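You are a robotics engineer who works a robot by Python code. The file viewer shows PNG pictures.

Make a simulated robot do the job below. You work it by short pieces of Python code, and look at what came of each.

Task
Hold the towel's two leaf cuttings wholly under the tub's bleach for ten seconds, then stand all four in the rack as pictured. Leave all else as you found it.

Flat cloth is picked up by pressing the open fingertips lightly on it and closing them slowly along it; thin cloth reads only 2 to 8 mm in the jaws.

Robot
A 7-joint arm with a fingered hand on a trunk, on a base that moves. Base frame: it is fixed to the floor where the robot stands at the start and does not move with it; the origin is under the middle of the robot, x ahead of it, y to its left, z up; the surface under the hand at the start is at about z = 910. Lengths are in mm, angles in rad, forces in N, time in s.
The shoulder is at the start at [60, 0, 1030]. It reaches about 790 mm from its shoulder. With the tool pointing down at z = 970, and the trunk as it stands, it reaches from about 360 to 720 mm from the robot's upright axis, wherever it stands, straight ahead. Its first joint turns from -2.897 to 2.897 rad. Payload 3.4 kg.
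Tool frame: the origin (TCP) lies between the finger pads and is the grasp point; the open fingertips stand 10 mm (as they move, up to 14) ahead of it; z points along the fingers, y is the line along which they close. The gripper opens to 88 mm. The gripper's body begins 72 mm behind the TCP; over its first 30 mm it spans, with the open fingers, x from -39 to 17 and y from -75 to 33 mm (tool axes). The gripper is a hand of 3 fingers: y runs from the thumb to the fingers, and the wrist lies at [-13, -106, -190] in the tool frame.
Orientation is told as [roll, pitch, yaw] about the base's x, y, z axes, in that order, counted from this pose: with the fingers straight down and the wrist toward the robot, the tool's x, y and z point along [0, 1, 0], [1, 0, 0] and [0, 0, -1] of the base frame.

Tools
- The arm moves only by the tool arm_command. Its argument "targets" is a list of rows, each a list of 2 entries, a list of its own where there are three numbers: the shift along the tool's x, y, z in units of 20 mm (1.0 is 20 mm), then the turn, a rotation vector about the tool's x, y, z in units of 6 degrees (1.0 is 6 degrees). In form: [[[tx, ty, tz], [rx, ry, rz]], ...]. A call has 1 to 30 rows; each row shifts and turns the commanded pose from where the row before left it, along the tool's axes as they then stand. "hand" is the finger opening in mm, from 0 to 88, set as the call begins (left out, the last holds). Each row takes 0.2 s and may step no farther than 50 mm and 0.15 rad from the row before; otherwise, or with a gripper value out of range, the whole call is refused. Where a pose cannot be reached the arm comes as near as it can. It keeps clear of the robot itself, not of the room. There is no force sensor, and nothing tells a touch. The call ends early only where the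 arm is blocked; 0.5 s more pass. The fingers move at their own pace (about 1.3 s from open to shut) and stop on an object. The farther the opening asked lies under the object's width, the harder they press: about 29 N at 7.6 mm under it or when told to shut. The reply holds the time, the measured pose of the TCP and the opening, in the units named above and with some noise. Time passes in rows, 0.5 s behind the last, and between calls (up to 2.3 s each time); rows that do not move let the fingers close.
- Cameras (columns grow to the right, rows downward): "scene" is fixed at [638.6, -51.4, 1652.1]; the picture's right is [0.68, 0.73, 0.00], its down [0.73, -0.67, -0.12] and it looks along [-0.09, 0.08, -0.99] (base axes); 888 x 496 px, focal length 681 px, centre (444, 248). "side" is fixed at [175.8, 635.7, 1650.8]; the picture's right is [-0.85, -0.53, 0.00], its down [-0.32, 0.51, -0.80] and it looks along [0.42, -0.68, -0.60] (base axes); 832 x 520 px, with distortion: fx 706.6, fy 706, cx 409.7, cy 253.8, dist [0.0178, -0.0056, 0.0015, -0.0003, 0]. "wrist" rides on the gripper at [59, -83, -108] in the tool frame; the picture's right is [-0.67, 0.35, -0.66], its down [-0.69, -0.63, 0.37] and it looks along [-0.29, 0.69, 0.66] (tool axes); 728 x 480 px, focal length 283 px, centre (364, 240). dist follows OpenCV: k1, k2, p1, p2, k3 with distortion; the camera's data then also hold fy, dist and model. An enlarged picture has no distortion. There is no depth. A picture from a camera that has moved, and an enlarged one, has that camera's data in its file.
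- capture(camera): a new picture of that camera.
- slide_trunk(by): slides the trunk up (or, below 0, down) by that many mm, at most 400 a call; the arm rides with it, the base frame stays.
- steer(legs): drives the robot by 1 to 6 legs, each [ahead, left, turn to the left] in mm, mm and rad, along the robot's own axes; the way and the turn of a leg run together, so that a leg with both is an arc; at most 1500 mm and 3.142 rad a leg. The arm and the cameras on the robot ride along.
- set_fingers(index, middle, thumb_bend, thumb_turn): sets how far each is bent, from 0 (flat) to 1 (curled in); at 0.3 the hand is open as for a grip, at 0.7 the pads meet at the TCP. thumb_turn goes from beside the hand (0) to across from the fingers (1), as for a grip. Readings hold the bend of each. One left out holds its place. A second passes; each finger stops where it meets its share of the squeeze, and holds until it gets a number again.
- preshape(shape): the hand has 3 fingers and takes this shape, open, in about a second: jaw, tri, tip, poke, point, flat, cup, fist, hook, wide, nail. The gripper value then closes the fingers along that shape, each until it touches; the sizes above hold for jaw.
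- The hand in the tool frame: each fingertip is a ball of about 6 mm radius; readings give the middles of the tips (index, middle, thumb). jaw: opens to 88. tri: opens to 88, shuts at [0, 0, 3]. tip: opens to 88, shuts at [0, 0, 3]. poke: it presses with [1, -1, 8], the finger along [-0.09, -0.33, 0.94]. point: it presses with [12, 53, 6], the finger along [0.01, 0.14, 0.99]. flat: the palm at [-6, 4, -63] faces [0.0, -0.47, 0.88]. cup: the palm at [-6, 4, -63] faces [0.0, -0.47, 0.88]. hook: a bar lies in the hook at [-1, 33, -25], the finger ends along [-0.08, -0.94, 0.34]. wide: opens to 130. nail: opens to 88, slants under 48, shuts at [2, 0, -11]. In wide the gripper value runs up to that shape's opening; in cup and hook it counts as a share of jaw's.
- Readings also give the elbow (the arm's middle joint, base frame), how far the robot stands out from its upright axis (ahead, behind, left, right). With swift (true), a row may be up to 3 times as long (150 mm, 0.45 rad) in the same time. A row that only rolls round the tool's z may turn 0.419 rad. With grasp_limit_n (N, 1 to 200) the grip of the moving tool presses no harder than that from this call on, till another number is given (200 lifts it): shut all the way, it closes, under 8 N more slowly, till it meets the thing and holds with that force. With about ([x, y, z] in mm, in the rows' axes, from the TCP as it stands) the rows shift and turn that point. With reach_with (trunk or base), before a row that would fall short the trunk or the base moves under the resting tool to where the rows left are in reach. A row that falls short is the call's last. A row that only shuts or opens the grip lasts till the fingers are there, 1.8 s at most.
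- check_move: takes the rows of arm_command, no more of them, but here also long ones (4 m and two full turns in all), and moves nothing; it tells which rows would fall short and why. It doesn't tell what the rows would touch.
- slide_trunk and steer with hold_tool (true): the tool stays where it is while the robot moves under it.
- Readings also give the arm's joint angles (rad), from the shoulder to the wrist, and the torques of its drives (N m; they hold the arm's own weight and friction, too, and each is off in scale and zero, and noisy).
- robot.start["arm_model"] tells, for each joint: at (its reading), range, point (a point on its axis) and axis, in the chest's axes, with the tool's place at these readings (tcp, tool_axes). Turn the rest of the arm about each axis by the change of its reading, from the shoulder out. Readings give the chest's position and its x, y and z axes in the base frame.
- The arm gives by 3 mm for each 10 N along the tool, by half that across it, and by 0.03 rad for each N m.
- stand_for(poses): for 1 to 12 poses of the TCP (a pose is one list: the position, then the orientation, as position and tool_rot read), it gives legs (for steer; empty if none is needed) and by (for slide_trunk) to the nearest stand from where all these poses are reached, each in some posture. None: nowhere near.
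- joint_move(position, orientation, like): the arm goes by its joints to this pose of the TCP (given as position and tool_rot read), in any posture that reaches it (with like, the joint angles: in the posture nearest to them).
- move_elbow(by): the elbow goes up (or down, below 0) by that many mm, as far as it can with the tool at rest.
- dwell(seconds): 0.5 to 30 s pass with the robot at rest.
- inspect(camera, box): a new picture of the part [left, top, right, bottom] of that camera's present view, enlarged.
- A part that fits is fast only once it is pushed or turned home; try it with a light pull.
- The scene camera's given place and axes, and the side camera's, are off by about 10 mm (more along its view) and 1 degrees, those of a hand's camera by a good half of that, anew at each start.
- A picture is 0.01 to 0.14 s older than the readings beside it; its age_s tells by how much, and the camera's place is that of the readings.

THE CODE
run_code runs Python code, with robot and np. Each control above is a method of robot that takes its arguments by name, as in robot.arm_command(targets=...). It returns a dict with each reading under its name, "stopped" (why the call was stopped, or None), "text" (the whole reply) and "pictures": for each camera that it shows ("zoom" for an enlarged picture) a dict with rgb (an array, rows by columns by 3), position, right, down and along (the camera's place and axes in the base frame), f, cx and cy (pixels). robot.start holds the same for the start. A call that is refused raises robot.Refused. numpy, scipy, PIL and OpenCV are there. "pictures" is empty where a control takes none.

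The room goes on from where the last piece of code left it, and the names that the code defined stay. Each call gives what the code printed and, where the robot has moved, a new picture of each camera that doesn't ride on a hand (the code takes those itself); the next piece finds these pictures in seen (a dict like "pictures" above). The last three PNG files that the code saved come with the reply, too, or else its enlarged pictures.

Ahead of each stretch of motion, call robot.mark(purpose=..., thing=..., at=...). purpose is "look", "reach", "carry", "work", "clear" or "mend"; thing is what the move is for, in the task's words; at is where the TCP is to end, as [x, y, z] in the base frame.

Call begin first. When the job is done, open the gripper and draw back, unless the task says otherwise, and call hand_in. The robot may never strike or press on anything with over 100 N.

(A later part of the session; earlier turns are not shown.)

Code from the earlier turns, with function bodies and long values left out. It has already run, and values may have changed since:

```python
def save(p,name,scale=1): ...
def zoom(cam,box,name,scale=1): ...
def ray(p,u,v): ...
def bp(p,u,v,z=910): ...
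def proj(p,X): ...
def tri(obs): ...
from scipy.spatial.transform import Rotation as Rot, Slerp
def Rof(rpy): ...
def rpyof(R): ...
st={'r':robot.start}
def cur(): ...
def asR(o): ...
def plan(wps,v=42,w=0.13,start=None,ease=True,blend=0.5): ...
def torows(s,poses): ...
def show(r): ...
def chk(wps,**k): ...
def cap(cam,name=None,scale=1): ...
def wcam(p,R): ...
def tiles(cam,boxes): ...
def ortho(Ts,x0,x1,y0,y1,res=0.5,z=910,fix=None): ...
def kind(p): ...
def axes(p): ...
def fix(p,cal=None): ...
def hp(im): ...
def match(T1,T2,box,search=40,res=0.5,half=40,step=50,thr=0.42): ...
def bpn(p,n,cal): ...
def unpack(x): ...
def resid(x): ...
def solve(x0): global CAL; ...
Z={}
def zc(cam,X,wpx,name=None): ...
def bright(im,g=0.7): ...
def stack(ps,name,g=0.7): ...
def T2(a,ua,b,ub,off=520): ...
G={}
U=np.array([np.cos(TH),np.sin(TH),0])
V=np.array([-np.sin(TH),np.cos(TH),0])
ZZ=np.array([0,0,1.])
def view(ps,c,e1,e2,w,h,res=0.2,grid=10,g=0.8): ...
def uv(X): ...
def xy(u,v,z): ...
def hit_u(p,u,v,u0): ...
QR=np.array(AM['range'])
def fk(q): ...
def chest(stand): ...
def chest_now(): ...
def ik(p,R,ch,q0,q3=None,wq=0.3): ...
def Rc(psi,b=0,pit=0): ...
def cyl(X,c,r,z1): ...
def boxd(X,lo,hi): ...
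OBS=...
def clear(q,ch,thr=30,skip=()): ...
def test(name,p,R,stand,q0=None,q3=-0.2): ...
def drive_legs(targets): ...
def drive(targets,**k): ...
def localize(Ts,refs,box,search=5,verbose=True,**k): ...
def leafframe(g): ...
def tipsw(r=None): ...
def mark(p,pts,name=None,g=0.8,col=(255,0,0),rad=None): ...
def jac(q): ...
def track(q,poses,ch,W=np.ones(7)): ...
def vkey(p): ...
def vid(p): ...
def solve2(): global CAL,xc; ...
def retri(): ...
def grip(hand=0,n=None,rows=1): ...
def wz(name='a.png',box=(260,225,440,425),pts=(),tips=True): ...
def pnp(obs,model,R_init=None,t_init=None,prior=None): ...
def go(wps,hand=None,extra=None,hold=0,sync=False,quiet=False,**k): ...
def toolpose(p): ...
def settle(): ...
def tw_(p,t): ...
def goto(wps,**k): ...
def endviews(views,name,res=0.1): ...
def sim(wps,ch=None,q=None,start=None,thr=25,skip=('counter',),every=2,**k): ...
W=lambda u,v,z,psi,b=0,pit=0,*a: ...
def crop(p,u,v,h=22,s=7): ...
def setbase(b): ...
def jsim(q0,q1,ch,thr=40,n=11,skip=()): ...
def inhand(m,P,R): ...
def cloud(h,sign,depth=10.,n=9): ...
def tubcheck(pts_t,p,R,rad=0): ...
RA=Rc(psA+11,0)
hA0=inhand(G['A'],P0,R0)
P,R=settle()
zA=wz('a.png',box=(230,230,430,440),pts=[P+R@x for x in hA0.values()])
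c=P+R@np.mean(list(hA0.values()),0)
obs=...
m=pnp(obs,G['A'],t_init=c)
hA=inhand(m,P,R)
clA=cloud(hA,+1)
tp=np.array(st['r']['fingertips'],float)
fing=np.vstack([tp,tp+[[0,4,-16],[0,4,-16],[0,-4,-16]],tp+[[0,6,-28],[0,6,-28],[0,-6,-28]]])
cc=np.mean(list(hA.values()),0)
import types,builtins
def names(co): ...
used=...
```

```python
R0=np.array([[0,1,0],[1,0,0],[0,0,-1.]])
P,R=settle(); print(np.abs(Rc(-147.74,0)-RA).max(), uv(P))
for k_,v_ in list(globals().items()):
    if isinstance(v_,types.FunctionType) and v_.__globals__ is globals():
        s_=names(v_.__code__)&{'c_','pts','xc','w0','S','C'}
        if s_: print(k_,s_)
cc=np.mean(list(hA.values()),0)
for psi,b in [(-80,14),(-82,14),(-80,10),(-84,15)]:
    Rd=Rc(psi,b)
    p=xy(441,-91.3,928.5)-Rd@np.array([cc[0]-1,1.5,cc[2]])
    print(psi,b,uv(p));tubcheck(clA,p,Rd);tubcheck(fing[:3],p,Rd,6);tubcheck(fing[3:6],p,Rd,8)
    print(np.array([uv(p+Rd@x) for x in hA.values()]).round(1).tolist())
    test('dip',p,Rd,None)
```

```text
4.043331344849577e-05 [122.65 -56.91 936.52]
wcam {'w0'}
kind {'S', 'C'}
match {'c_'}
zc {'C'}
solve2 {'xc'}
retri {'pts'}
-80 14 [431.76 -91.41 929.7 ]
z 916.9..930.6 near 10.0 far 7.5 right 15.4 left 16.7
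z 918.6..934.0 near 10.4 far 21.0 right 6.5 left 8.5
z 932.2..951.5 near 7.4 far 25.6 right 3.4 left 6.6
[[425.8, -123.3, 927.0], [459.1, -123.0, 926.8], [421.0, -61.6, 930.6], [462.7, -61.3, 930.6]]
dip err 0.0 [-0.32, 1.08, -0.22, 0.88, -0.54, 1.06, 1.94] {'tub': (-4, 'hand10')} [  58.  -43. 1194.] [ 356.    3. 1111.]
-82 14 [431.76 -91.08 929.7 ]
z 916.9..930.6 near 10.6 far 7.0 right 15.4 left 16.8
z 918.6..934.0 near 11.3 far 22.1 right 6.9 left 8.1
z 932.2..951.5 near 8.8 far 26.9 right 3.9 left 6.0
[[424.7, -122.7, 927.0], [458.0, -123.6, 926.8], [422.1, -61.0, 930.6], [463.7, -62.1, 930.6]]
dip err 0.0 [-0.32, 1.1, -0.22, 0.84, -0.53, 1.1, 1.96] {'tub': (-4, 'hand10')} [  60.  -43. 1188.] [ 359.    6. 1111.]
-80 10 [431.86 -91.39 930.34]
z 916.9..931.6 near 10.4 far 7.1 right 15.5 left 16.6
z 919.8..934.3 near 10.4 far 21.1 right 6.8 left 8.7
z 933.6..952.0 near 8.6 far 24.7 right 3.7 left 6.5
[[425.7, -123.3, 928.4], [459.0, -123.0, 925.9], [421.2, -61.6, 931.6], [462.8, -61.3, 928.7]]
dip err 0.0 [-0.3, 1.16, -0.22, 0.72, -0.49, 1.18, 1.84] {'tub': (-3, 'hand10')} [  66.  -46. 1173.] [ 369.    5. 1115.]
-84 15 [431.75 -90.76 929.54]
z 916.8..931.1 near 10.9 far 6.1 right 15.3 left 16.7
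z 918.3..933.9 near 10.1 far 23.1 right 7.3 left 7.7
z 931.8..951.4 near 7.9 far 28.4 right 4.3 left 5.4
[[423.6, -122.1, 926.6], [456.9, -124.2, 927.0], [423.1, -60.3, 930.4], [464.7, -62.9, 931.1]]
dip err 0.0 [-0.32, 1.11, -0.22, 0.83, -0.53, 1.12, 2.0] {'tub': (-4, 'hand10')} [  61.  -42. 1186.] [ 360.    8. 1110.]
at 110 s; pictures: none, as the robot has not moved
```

```python
wpsA=[W(150,-60,946,-140,2,0,25),W(260,-74,952,-104,8,0,35),W(360,-86,966,-83,13,0,35),W(431,-90.5,966,-80.5,13,0,30)]
sim(wpsA,every=3);
```

```text
0 [-1.21, 0.91, -1.17, 1.8, 0.44, 1.53, 2.35] e0 [ -72.   77. 1249.] [ 211.   16. 1130.] {}
3 [-1.16, 0.96, -1.15, 1.65, 0.32, 1.4, 2.14] e0 [ -59.   78. 1238.] [ 234.   36. 1138.] {'roll': (18, 'hand9')}
6 [-1.09, 0.98, -1.12, 1.57, 0.23, 1.18, 1.91] e0 [ -46.   74. 1232.] [ 250.   37. 1139.] {}
9 [-0.88, 1.02, -1.04, 1.34, 0.2, 0.96, 1.65] e0 [  -7.   48. 1221.] [ 295.   13. 1148.] {}
12 [-0.58, 1.21, -0.96, 0.82, 0.25, 1.12, 1.6] e0 [  48.    2. 1174.] [ 359.    5. 1148.] {}
rows 13 maxerr 0.0 max dq [0.12 0.08 0.04 0.22 0.05 0.08 0.09] worst {'roll': (15, 'hand9', 4)} end [-0.58, 1.21, -0.96, 0.82, 0.25, 1.12, 1.6]
at 110 s; pictures: none, as the robot has not moved
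```

```python
wpsA=[W(150,-57,946,-140,2,0,25),W(260,-70,952,-104,8,0,35),W(360,-86,966,-83,13,0,35),W(431,-90.5,966,-80.5,13,0,30)]
r=goto(wpsA,extra={'grasp_limit_n':3.5})
print(r['fingertips'],r['bend'])
P,R=settle()
zA=wz('a.png',box=(230,230,430,440),pts=[P+R@x for x in hA.values()])
c=P+R@cc
stack([zc('side',c,110,'sA'),zc('scene',c,170,'cA')],'b.png')
```

```text
t 113.0 stopped None gap 55.5 q [-0.579, 1.201, -0.956, 0.836, 0.243, 1.124, 1.599] 
 uv [429.03 -94.47 966.53] err [-1.97 -3.97  0.53] rot err [ 0.2   0.27 -0.31] elbow [  50.   -1. 1177.] 
 tips [[439.2, -125.5, 964.6], [426.7, -130.4, 961.5], [424.3, -60.5, 962.6]] tq [0.32, -13.53, -3.58, -3.01, -0.35, -0.29, 0.03]
[[4.5, 32.3, 2.9], [-8.9, 35.1, 3.0], [-0.2, -34.3, 4.1]] [0.46, 0.44, 0.45, 0.99]
at 113 s; pictures: scene, side, a.png, b.png
```

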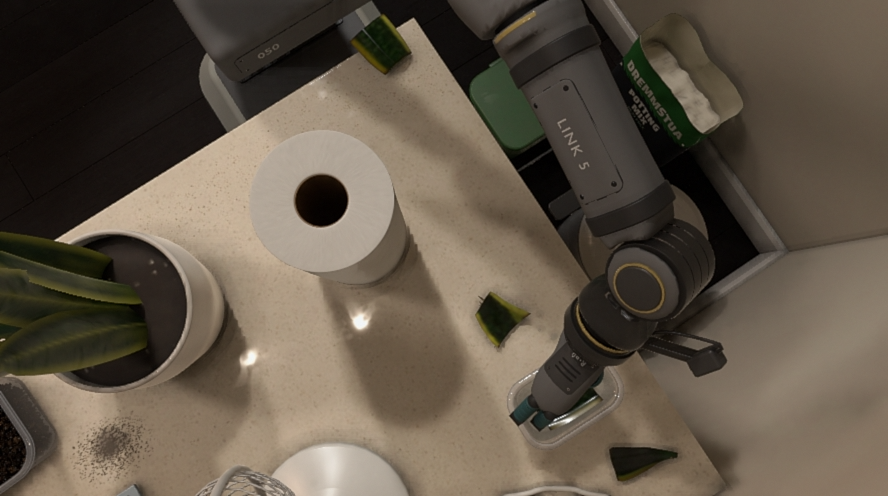

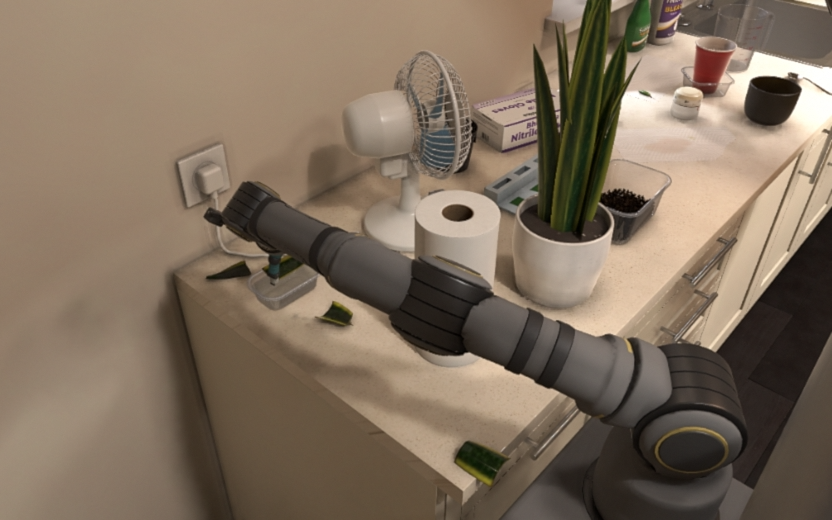

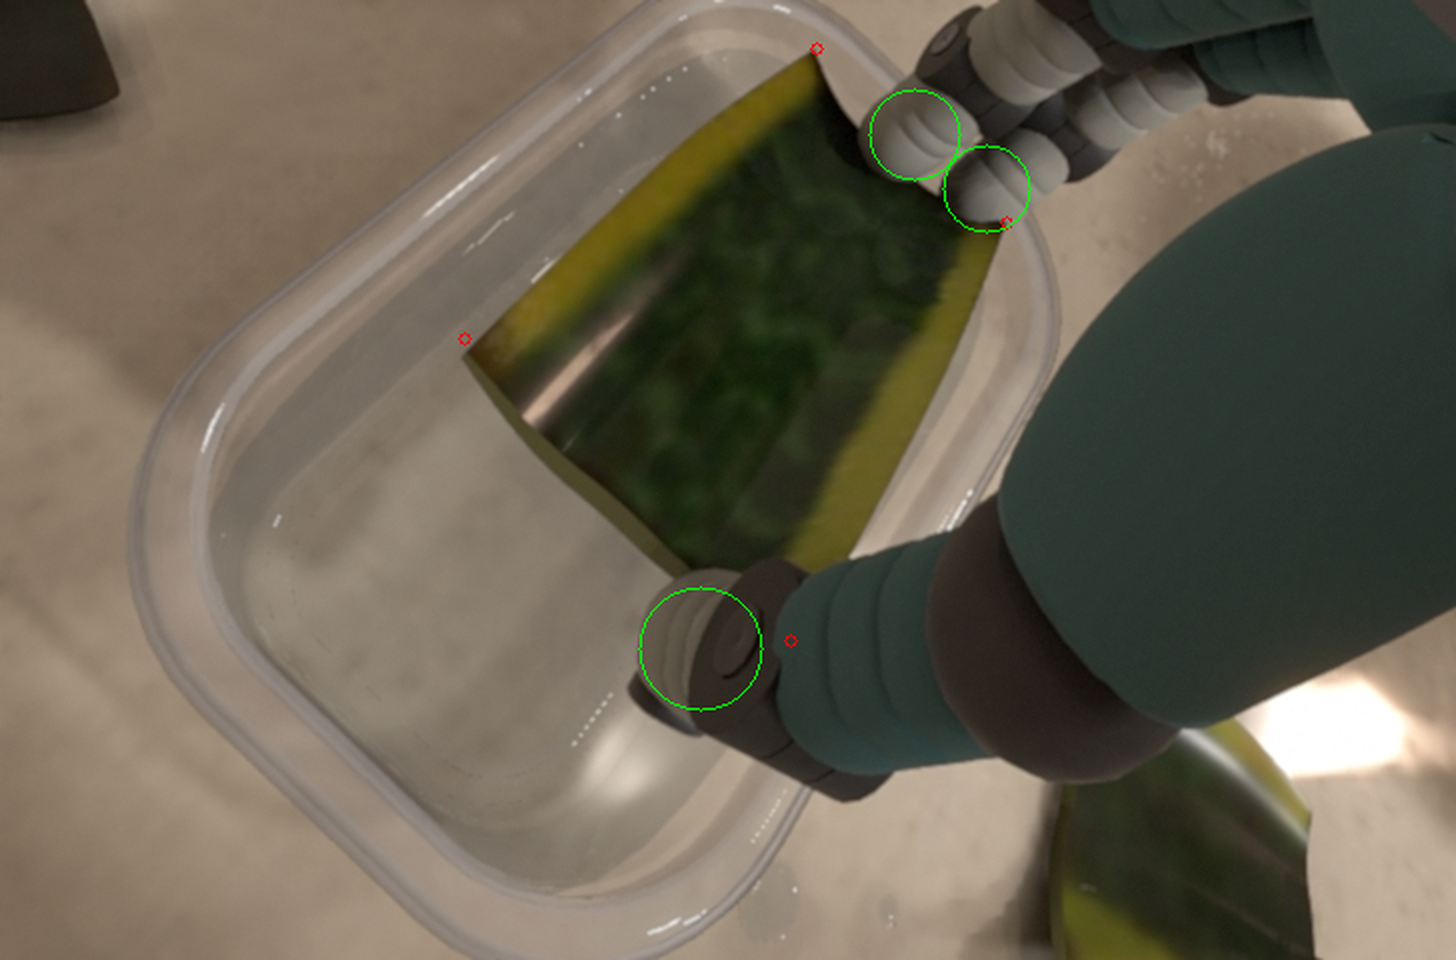

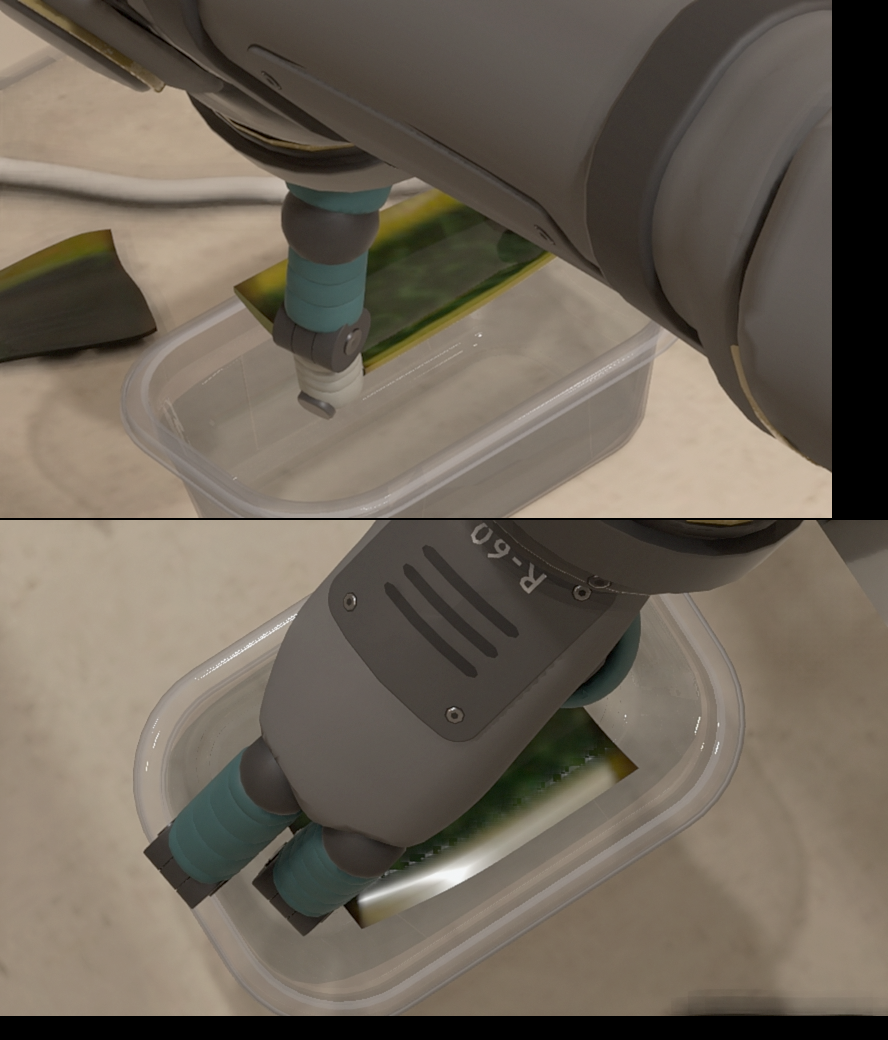

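```python
robot.mark(purpose='work',thing='oblong leaf cutting',at=[float(x) for x in xy(431,-90,929.8)])
r=goto([W(431,-90.5,956,-80.5,13,0,14),W(431,-90.5,944,-80.5,13,0,14)])
P,R=settle();print(r['fingertips'])
tubcheck(clA,xy(*uv(P)[:2],929.8),R);tubcheck(fing[:3],xy(*uv(P)[:2],929.8),R,6);tubcheck(fing[3:6],xy(*uv(P)[:2],929.8),R,8)
zA=wz('a.png',box=(230,230,430,440),pts=[P+R@x for x in hA.values()])
```

```text
t 114.1 stopped None gap 55.3 q [-0.581, 1.246, -0.946, 0.829, 0.244, 1.086, 1.628] 
 uv [432.64 -90.76 944.3 ] err [ 1.64 -0.26  0.3 ] rot err [-0.1  -0.    0.14] elbow [  48.   -1. 1161.] 
 tips [[443.0, -121.8, 942.5], [430.6, -126.7, 939.4], [427.6, -56.8, 940.2]] tq [-0.27, -14.0, -3.85, -2.82, -0.41, -0.26, 0.0]
[[4.5, 32.3, 2.9], [-8.9, 35.1, 3.0], [-0.2, -34.3, 4.1]]
z 916.9..930.8 near 11.1 far 6.4 right 16.0 left 16.1
z 918.9..934.0 near 11.5 far 20.3 right 7.3 left 7.9
z 932.5..951.6 near 8.8 far 24.8 right 4.2 left 5.8
at 114 s; pictures: scene, side, a.png
```

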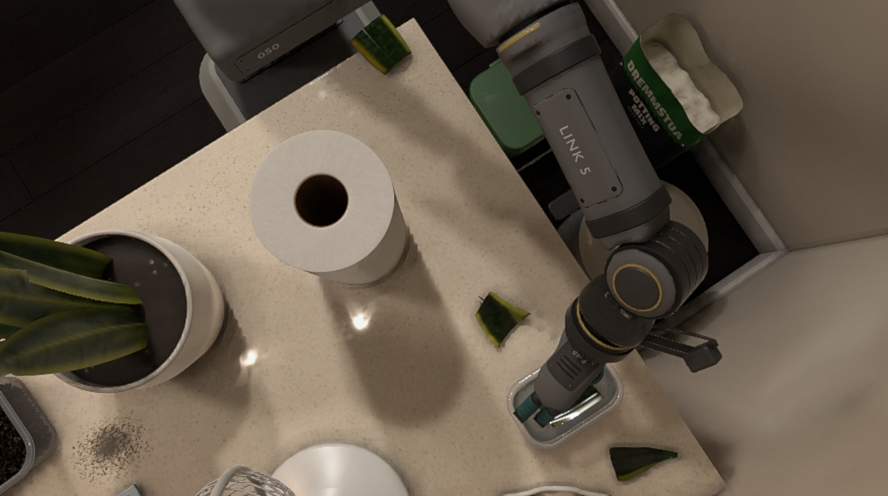

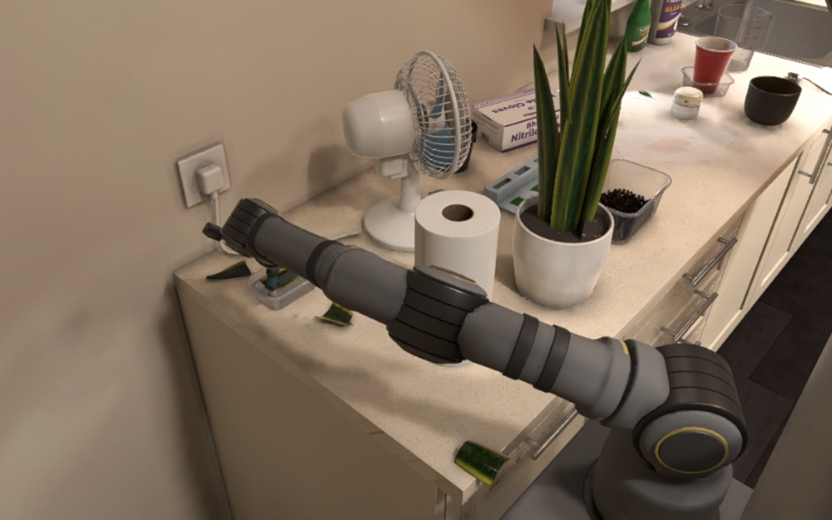

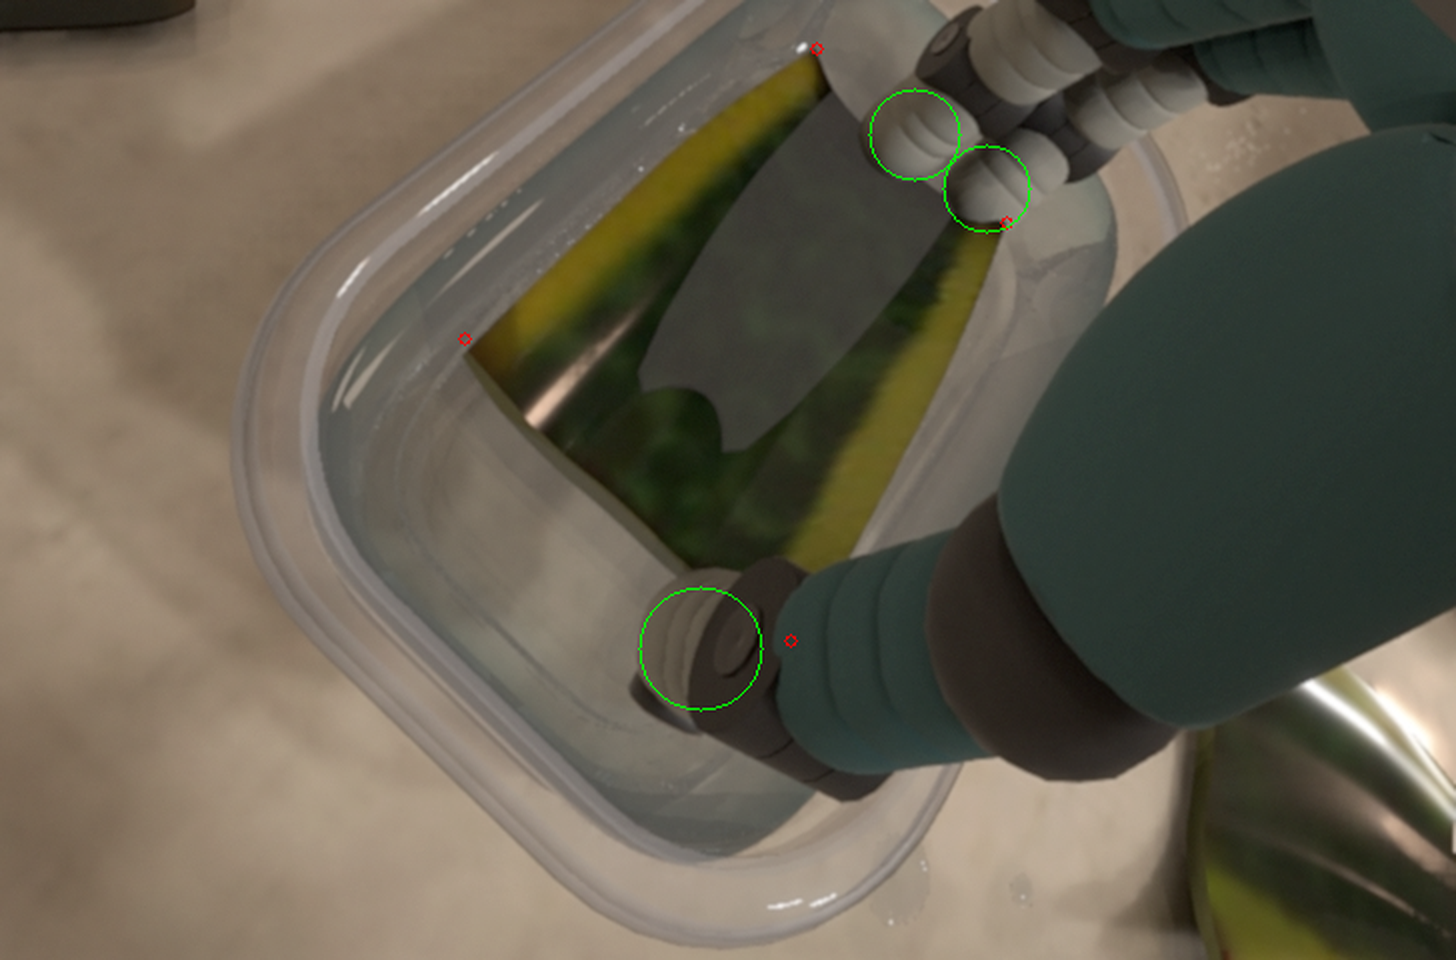

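```python
P,R=settle()
r=goto([(xy(431.8,-90.5,930),R,8)])
P,R=settle();print(r['fingertips'])
tubcheck(clA,P,R)
zA=wz('a.png',box=(230,230,430,440),pts=[P+R@x for x in hA.values()])
c=P+R@cc
stack([zc('side',c,110,'sA'),zc('scene',c,170,'cA')],'b.png')
```

```text
t 115.3 stopped None gap 55.3 q [-0.586, 1.267, -0.941, 0.843, 0.244, 1.059, 1.644] 
 uv [432.26 -88.46 928.58] err [ 0.46  2.04 -1.42] rot err [ 0.12 -0.08  0.18] elbow [  48.    0. 1161.] 
 tips [[442.7, -119.4, 926.8], [430.4, -124.4, 923.6], [427.1, -54.5, 924.6]] tq [0.43, -13.02, -3.76, -2.47, -0.44, -0.07, 0.02]
[[4.5, 32.3, 2.9], [-8.9, 35.1, 3.0], [-0.2, -34.3, 4.1]]
z 915.6..929.6 near 10.3 far 6.6 right 18.0 left 13.5
at 115 s; pictures: scene, side, a.png, b.png
```

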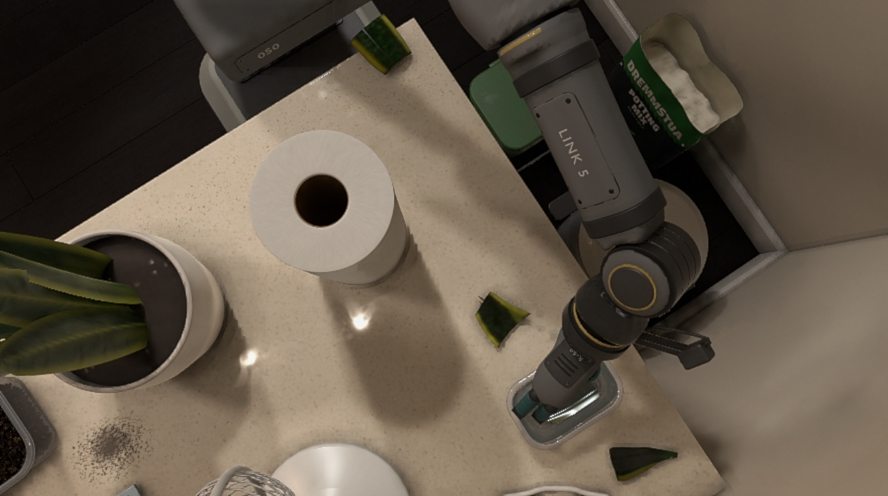

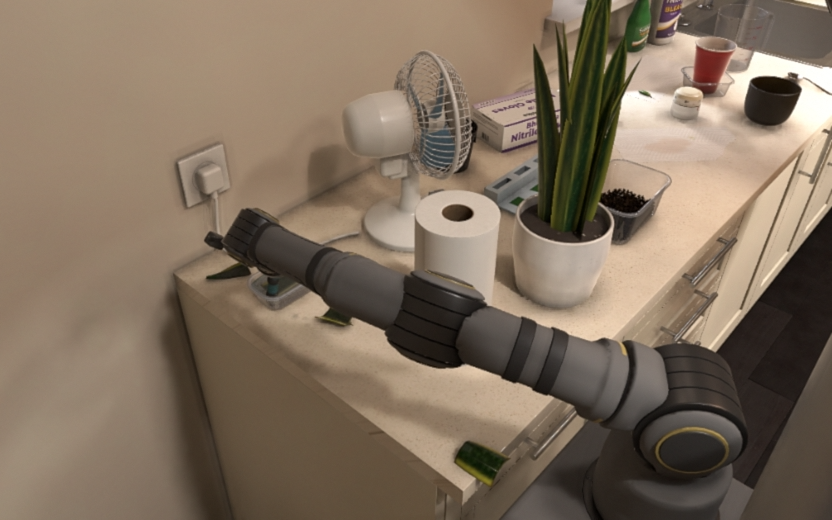

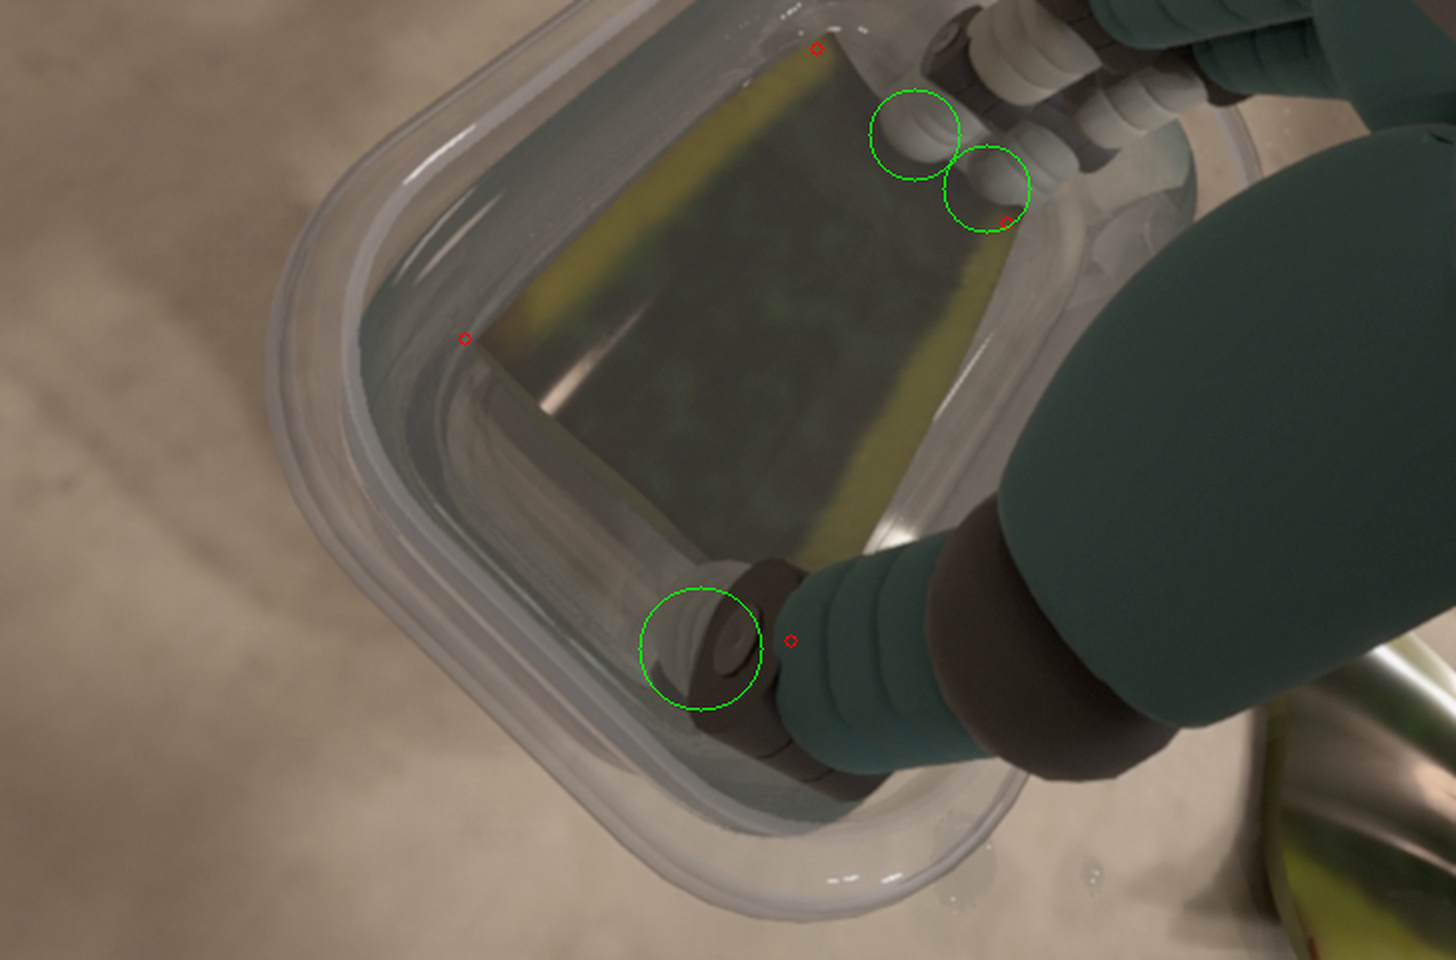

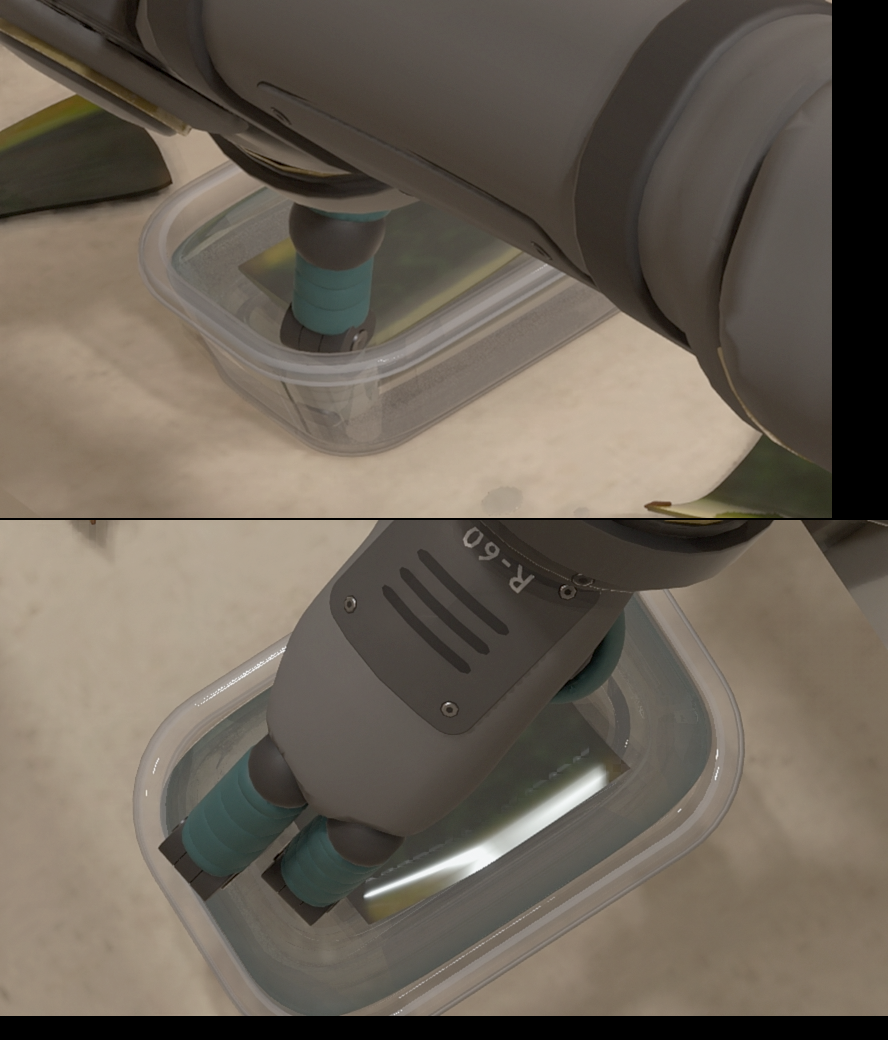

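```python
r=robot.dwell(seconds=10.3);st['r']=r;print(r['t'],r['finger_gap'],r['fingertips'])
P,R=settle()
zA=wz('a.png',box=(230,230,430,440),pts=[P+R@x for x in hA.values()])
print(QR)
print(OBS.keys() if hasattr(OBS,'keys') else OBS)
```

```text
125.6 55.3 [[4.5, 32.3, 2.9], [-8.9, 35.1, 3.0], [-0.2, -34.3, 4.1]]
[[-2.86  2.86]
 [-1.47  2.06]
 [-2.57  2.57]
 [ 0.03  2.57]
 [-2.86  2.86]
 [-2.01  2.01]
 [-3.    3.  ]]
dict_keys(['roll', 'pot', 'leaves', 'soil', 'counter', 'wall', 'fan', 'gloves', 'tub', 'rack', 'cab', 'handles', 'base', 'plat'])
at 126 s; pictures: scene, side, a.png
```

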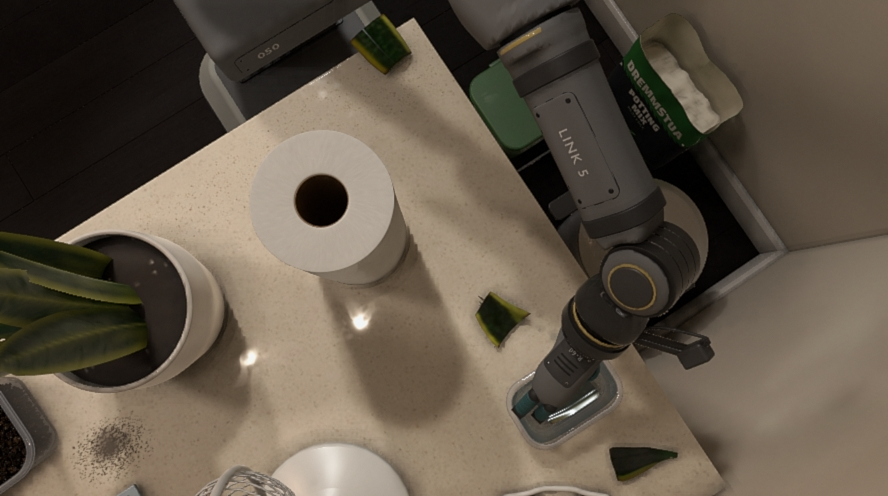

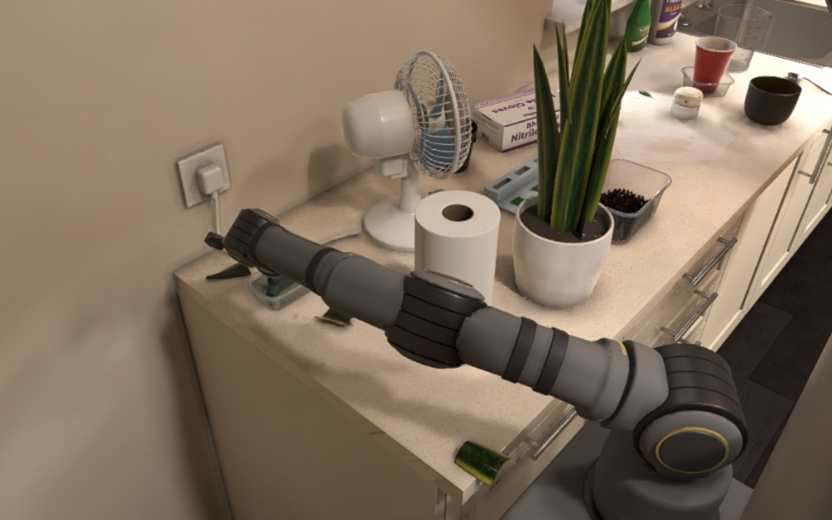

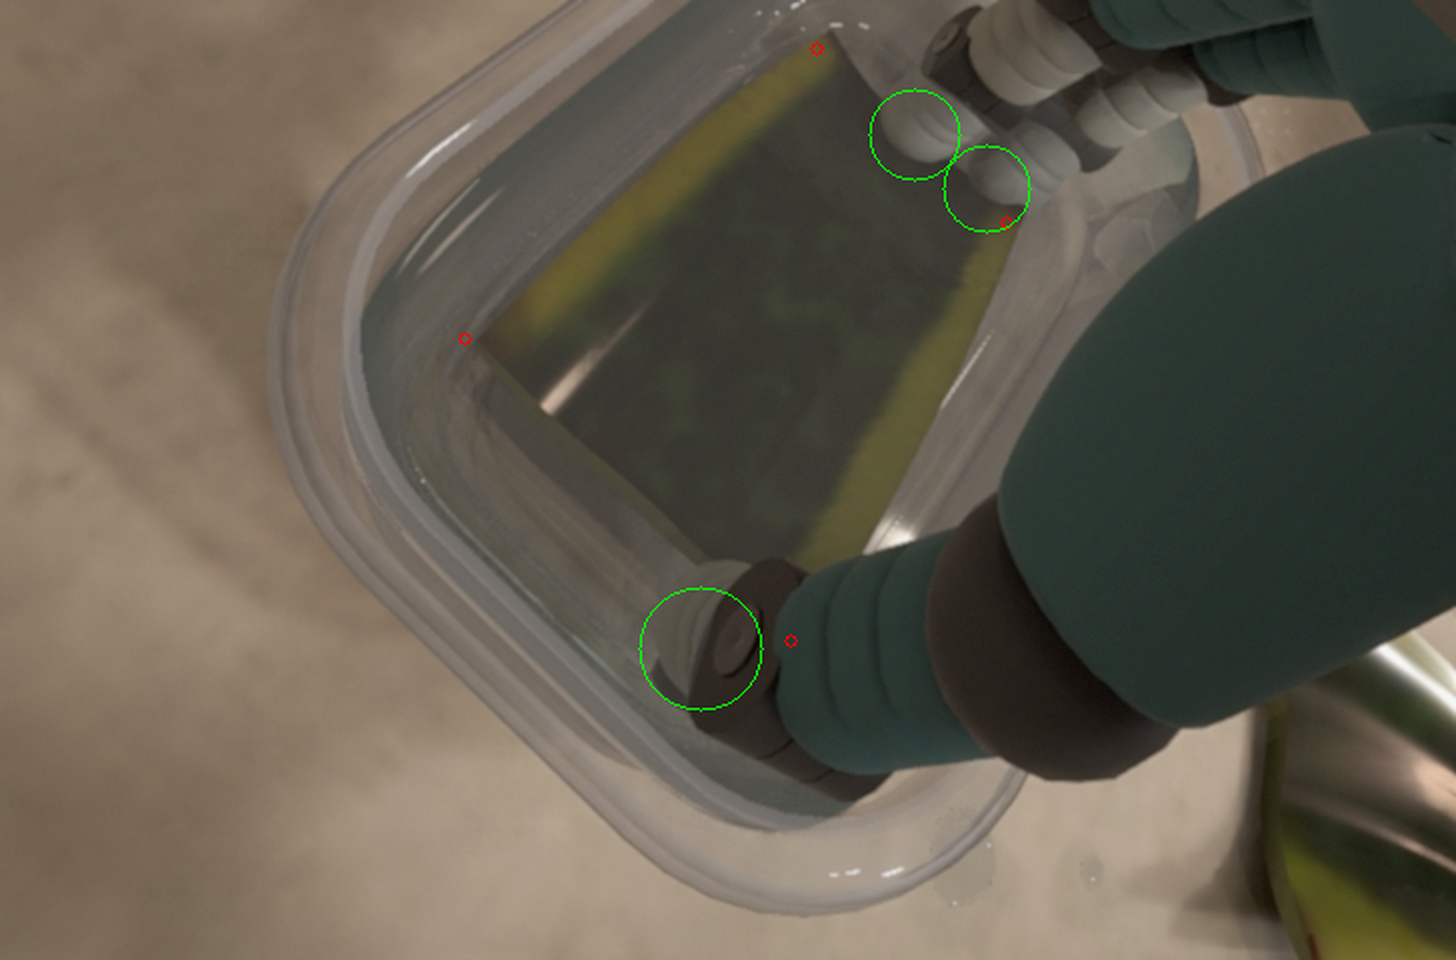

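```python
def Rax(y,z):
    y=np.array(y,float);z=np.array(z,float);z/=np.linalg.norm(z);y-=z*(y@z);y/=np.linalg.norm(y);return np.c_[np.cross(y,z),y,z]
rng=np.random.default_rng(0)
def allik(p,Rr,ch,n=25,thr=25):
    sols=[]
    for i in range(n):
        q0=rng.uniform(QR[:,0],QR[:,1])*0.8
        q,e=ik(p,Rr,ch,q0,None,0.05)
        if e<0.5:
            c_,el,wr=clear(q,ch,thr);mg=np.minimum(q-QR[:,0],QR[:,1]-q).min()
            sols.append((mg,np.round(q,2).tolist(),c_,el.tolist(),wr.tolist()))
    sols.sort(key=lambda s:-s[0]);return sols
for u in (100,180,260):
    for nm,y in (('palm-up',-ZZ),('thumb-below',ZZ)):
        s=allik(xy(u,12,912),Rax(y,-V),chest_now())
        print(u,nm,len(s))
        for x in s[:4]: print('   ',round(x[0],2),*x[1:])
```

```text
100 palm-up 16
    0.71 [-1.42, 1.03, -0.75, 1.68, -0.02, 1.3, -0.83] {'counter': (24, 'hand10')} [-116.0, 117.0, 1214.0] [113.0, 202.0, 1018.0]
    0.71 [-1.4, 1.01, -0.72, 1.68, -0.04, 1.3, -0.81] {'counter': (24, 'hand10')} [-113.0, 115.0, 1216.0] [113.0, 202.0, 1018.0]
    0.6 [-0.9, 0.84, -0.09, 1.68, -0.52, 1.4, -0.45] {'counter': (24, 'hand10')} [-39.0, 56.0, 1249.0] [113.0, 202.0, 1018.0]
    0.58 [-0.83, 0.84, 0.0, 1.68, -0.58, 1.43, -0.41] {'counter': (24, 'hand10')} [-29.0, 47.0, 1249.0] [113.0, 202.0, 1018.0]
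100 thumb-below 0
180 palm-up 17
    0.62 [-1.18, 1.17, -0.73, 1.34, -0.05, 1.39, -0.93] {'counter': (24, 'hand10')} [-58.0, 109.0, 1179.0] [193.0, 202.0, 1018.0]
    0.57 [-1.38, 1.43, -1.14, 1.34, 0.39, 1.43, -1.2] {'counter': (24, 'hand10')} [-94.0, 136.0, 1124.0] [193.0, 202.0, 1018.0]
    0.54 [-0.83, 1.01, -0.18, 1.34, -0.52, 1.47, -0.65] {'counter': (24, 'hand10')} [-9.0, 59.0, 1209.0] [193.0, 202.0, 1018.0]
    0.41 [-0.55, 1.02, 0.24, 1.34, -0.83, 1.6, -0.49] {'counter': (24, 'hand10')} [25.0, 18.0, 1208.0] [193.0, 202.0, 1018.0]
180 thumb-below 0
260 palm-up 16
    0.43 [-0.91, 1.4, -0.76, 0.79, -0.02, 1.58, -1.05] {'counter': (24, 'hand10')} [4.0, 79.0, 1119.0] [273.0, 202.0, 1018.0]
    0.36 [-0.66, 1.29, -0.12, 0.79, -0.61, 1.65, -0.83] {'counter': (24, 'hand10')} [32.0, 44.0, 1139.0] [273.0, 202.0, 1018.0]
    0.29 [-0.54, 1.29, 0.18, 0.79, 2.26, -1.72, 2.38] {'counter': (24, 'hand10')} [45.0, 25.0, 1139.0] [273.0, 202.0, 1018.0]
    0.27 [-0.51, 1.3, 0.24, 0.79, -0.93, 1.74, -0.74] {'counter': (24, 'hand10')} [47.0, 22.0, 1138.0] [273.0, 202.0, 1018.0]
260 thumb-below 0
at 126 s; pictures: none, as the robot has not moved
```

```python
def leafaxes(h):
    d=(h['bl']+h['br']-h['tl']-h['tr']);d/=np.linalg.norm(d)
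    w=(h['tr']-h['tl']+h['br']-h['bl']);w-=d*(w@d);w/=np.linalg.norm(w)
    return d,w,np.cross(w,d)
dh,wh,nh=leafaxes(hA);print(dh,wh,nh)
# level: d -> -V, n(belly) -> -Z
Rset=np.c_[np.cross(-V,-ZZ),-V,-ZZ]@np.c_[wh,dh,nh].T
print(np.degrees(Rot.from_matrix(Rc(-80.5,13).T@Rset).as_rotvec()))
tm=(hA['tl']+hA['tr'])/2
pset=xy(150,22.5,920.0)-Rset@tm
print(uv(pset));print(np.array([uv(pset+Rset@x) for x in hA.values()]).round(1).tolist(),[uv(pset+Rset@x).round(1).tolist() for x in tp],min((pset+Rset@x)[2] for x in clA))
P,R=settle()
w1=[(xy(432,-90,948),R,10),(xy(432,-90,962),R,10)]
w2=[(xy(415,-88,966),R,20),(xy(300,-50,958),Rset,36),(pset+20*U+[0,0,22]-8*V,Rset,36),(pset+[0,0,9],Rset,20)]
sim(w1+w2,every=4);
```

```text
[-0.17  0.98  0.02] [0.96 0.16 0.24] [-0.23 -0.06  0.97]
[-3.36  0.57 -0.76]
[139.6   -7.35 920.87]
[[133.3, -39.2, 920.0], [166.7, -39.3, 920.0], [129.2, 22.5, 920.0], [170.8, 22.5, 920.0]] [[149.9, -38.4, 921.1], [137.6, -43.5, 918.0], [136.7, 27.0, 915.5]] 909.9895386551
0 [-0.59, 1.25, -0.94, 0.86, 0.25, 1.06, 1.64] e0 [  51.    6. 1163.] [ 360.    6. 1115.] {'tub': (-1, 'hand10')}
4 [-0.72, 1.12, -0.98, 1.07, 0.22, 1.02, 1.61] e0 [  26.   25. 1197.] [ 334.   11. 1147.] {}
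8 [-1.32, 0.92, -1.17, 1.79, 0.11, 0.82, 1.8] e0 [ -92.   88. 1248.] [ 196.   63. 1130.] {}
12 [-1.85, 0.84, -1.3, 2.2, 0.1, 0.8, 2.01] e0 [-198.   89. 1267.] [  72.   95. 1110.] {}
13 [-1.87, 0.85, -1.29, 2.22, 0.11, 0.8, 2.03] e0 [-203.   90. 1266.] [  64.   98. 1105.] {}
rows 14 maxerr 0.0 max dq [0.16 0.07 0.05 0.23 0.03 0.08 0.06] worst {'tub': (-1, 'hand10', 0)} end [-1.87, 0.85, -1.29, 2.22, 0.11, 0.8, 2.03]
at 126 s; pictures: none, as the robot has not moved
```

```python
robot.mark(purpose='carry',thing='oblong leaf cutting',at=[float(x) for x in pset])
r=goto(w1,hold=5)
print(r['fingertips'])
if 54<r['finger_gap']<57:
    r=goto(w2);print(r['fingertips'])
P,R=settle()
zA=wz('a.png',box=(230,230,430,440),pts=[P+R@x for x in hA.values()])
c=P+R@cc
stack([zc('side',c,130,'sA'),zc('scene',c,170,'cA')],'b.png')
```

```text
t 128.2 stopped None gap 55.3 q [-0.583, 1.208, -0.949, 0.833, 0.232, 1.11, 1.611] 
 uv [430.86 -91.16 962.54] err [-1.14 -1.16  0.54] rot err [-0.09 -0.05 -0.16] elbow [  47.    3. 1176.] 
 tips [[441.2, -122.2, 960.8], [428.9, -127.1, 957.6], [425.8, -57.2, 958.5]] tq [-0.2, -13.94, -4.01, -3.03, -0.49, -0.27, -0.04]
[[4.5, 32.3, 2.9], [-8.9, 35.1, 3.0], [-0.2, -34.3, 4.1]]
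t 131.5 stopped None gap 55.3 q [-1.883, 0.874, -1.314, 2.213, 0.155, 0.806, 1.99] 
 uv [138.74  -5.58 932.47] err [-0.86  1.76  2.6 ] rot err [ 0.04 -0.37  0.  ] elbow [-207.   93. 1262.] 
 tips [[149.0, -36.7, 932.7], [136.7, -41.7, 929.5], [133.9, 28.1, 926.4]] tq [0.51, -5.64, -3.97, -2.34, -0.35, -0.08, -0.04]
[[4.5, 32.3, 2.9], [-8.9, 35.1, 3.0], [-0.2, -34.3, 4.1]]
at 131 s; pictures: scene, side, a.png, b.png
```

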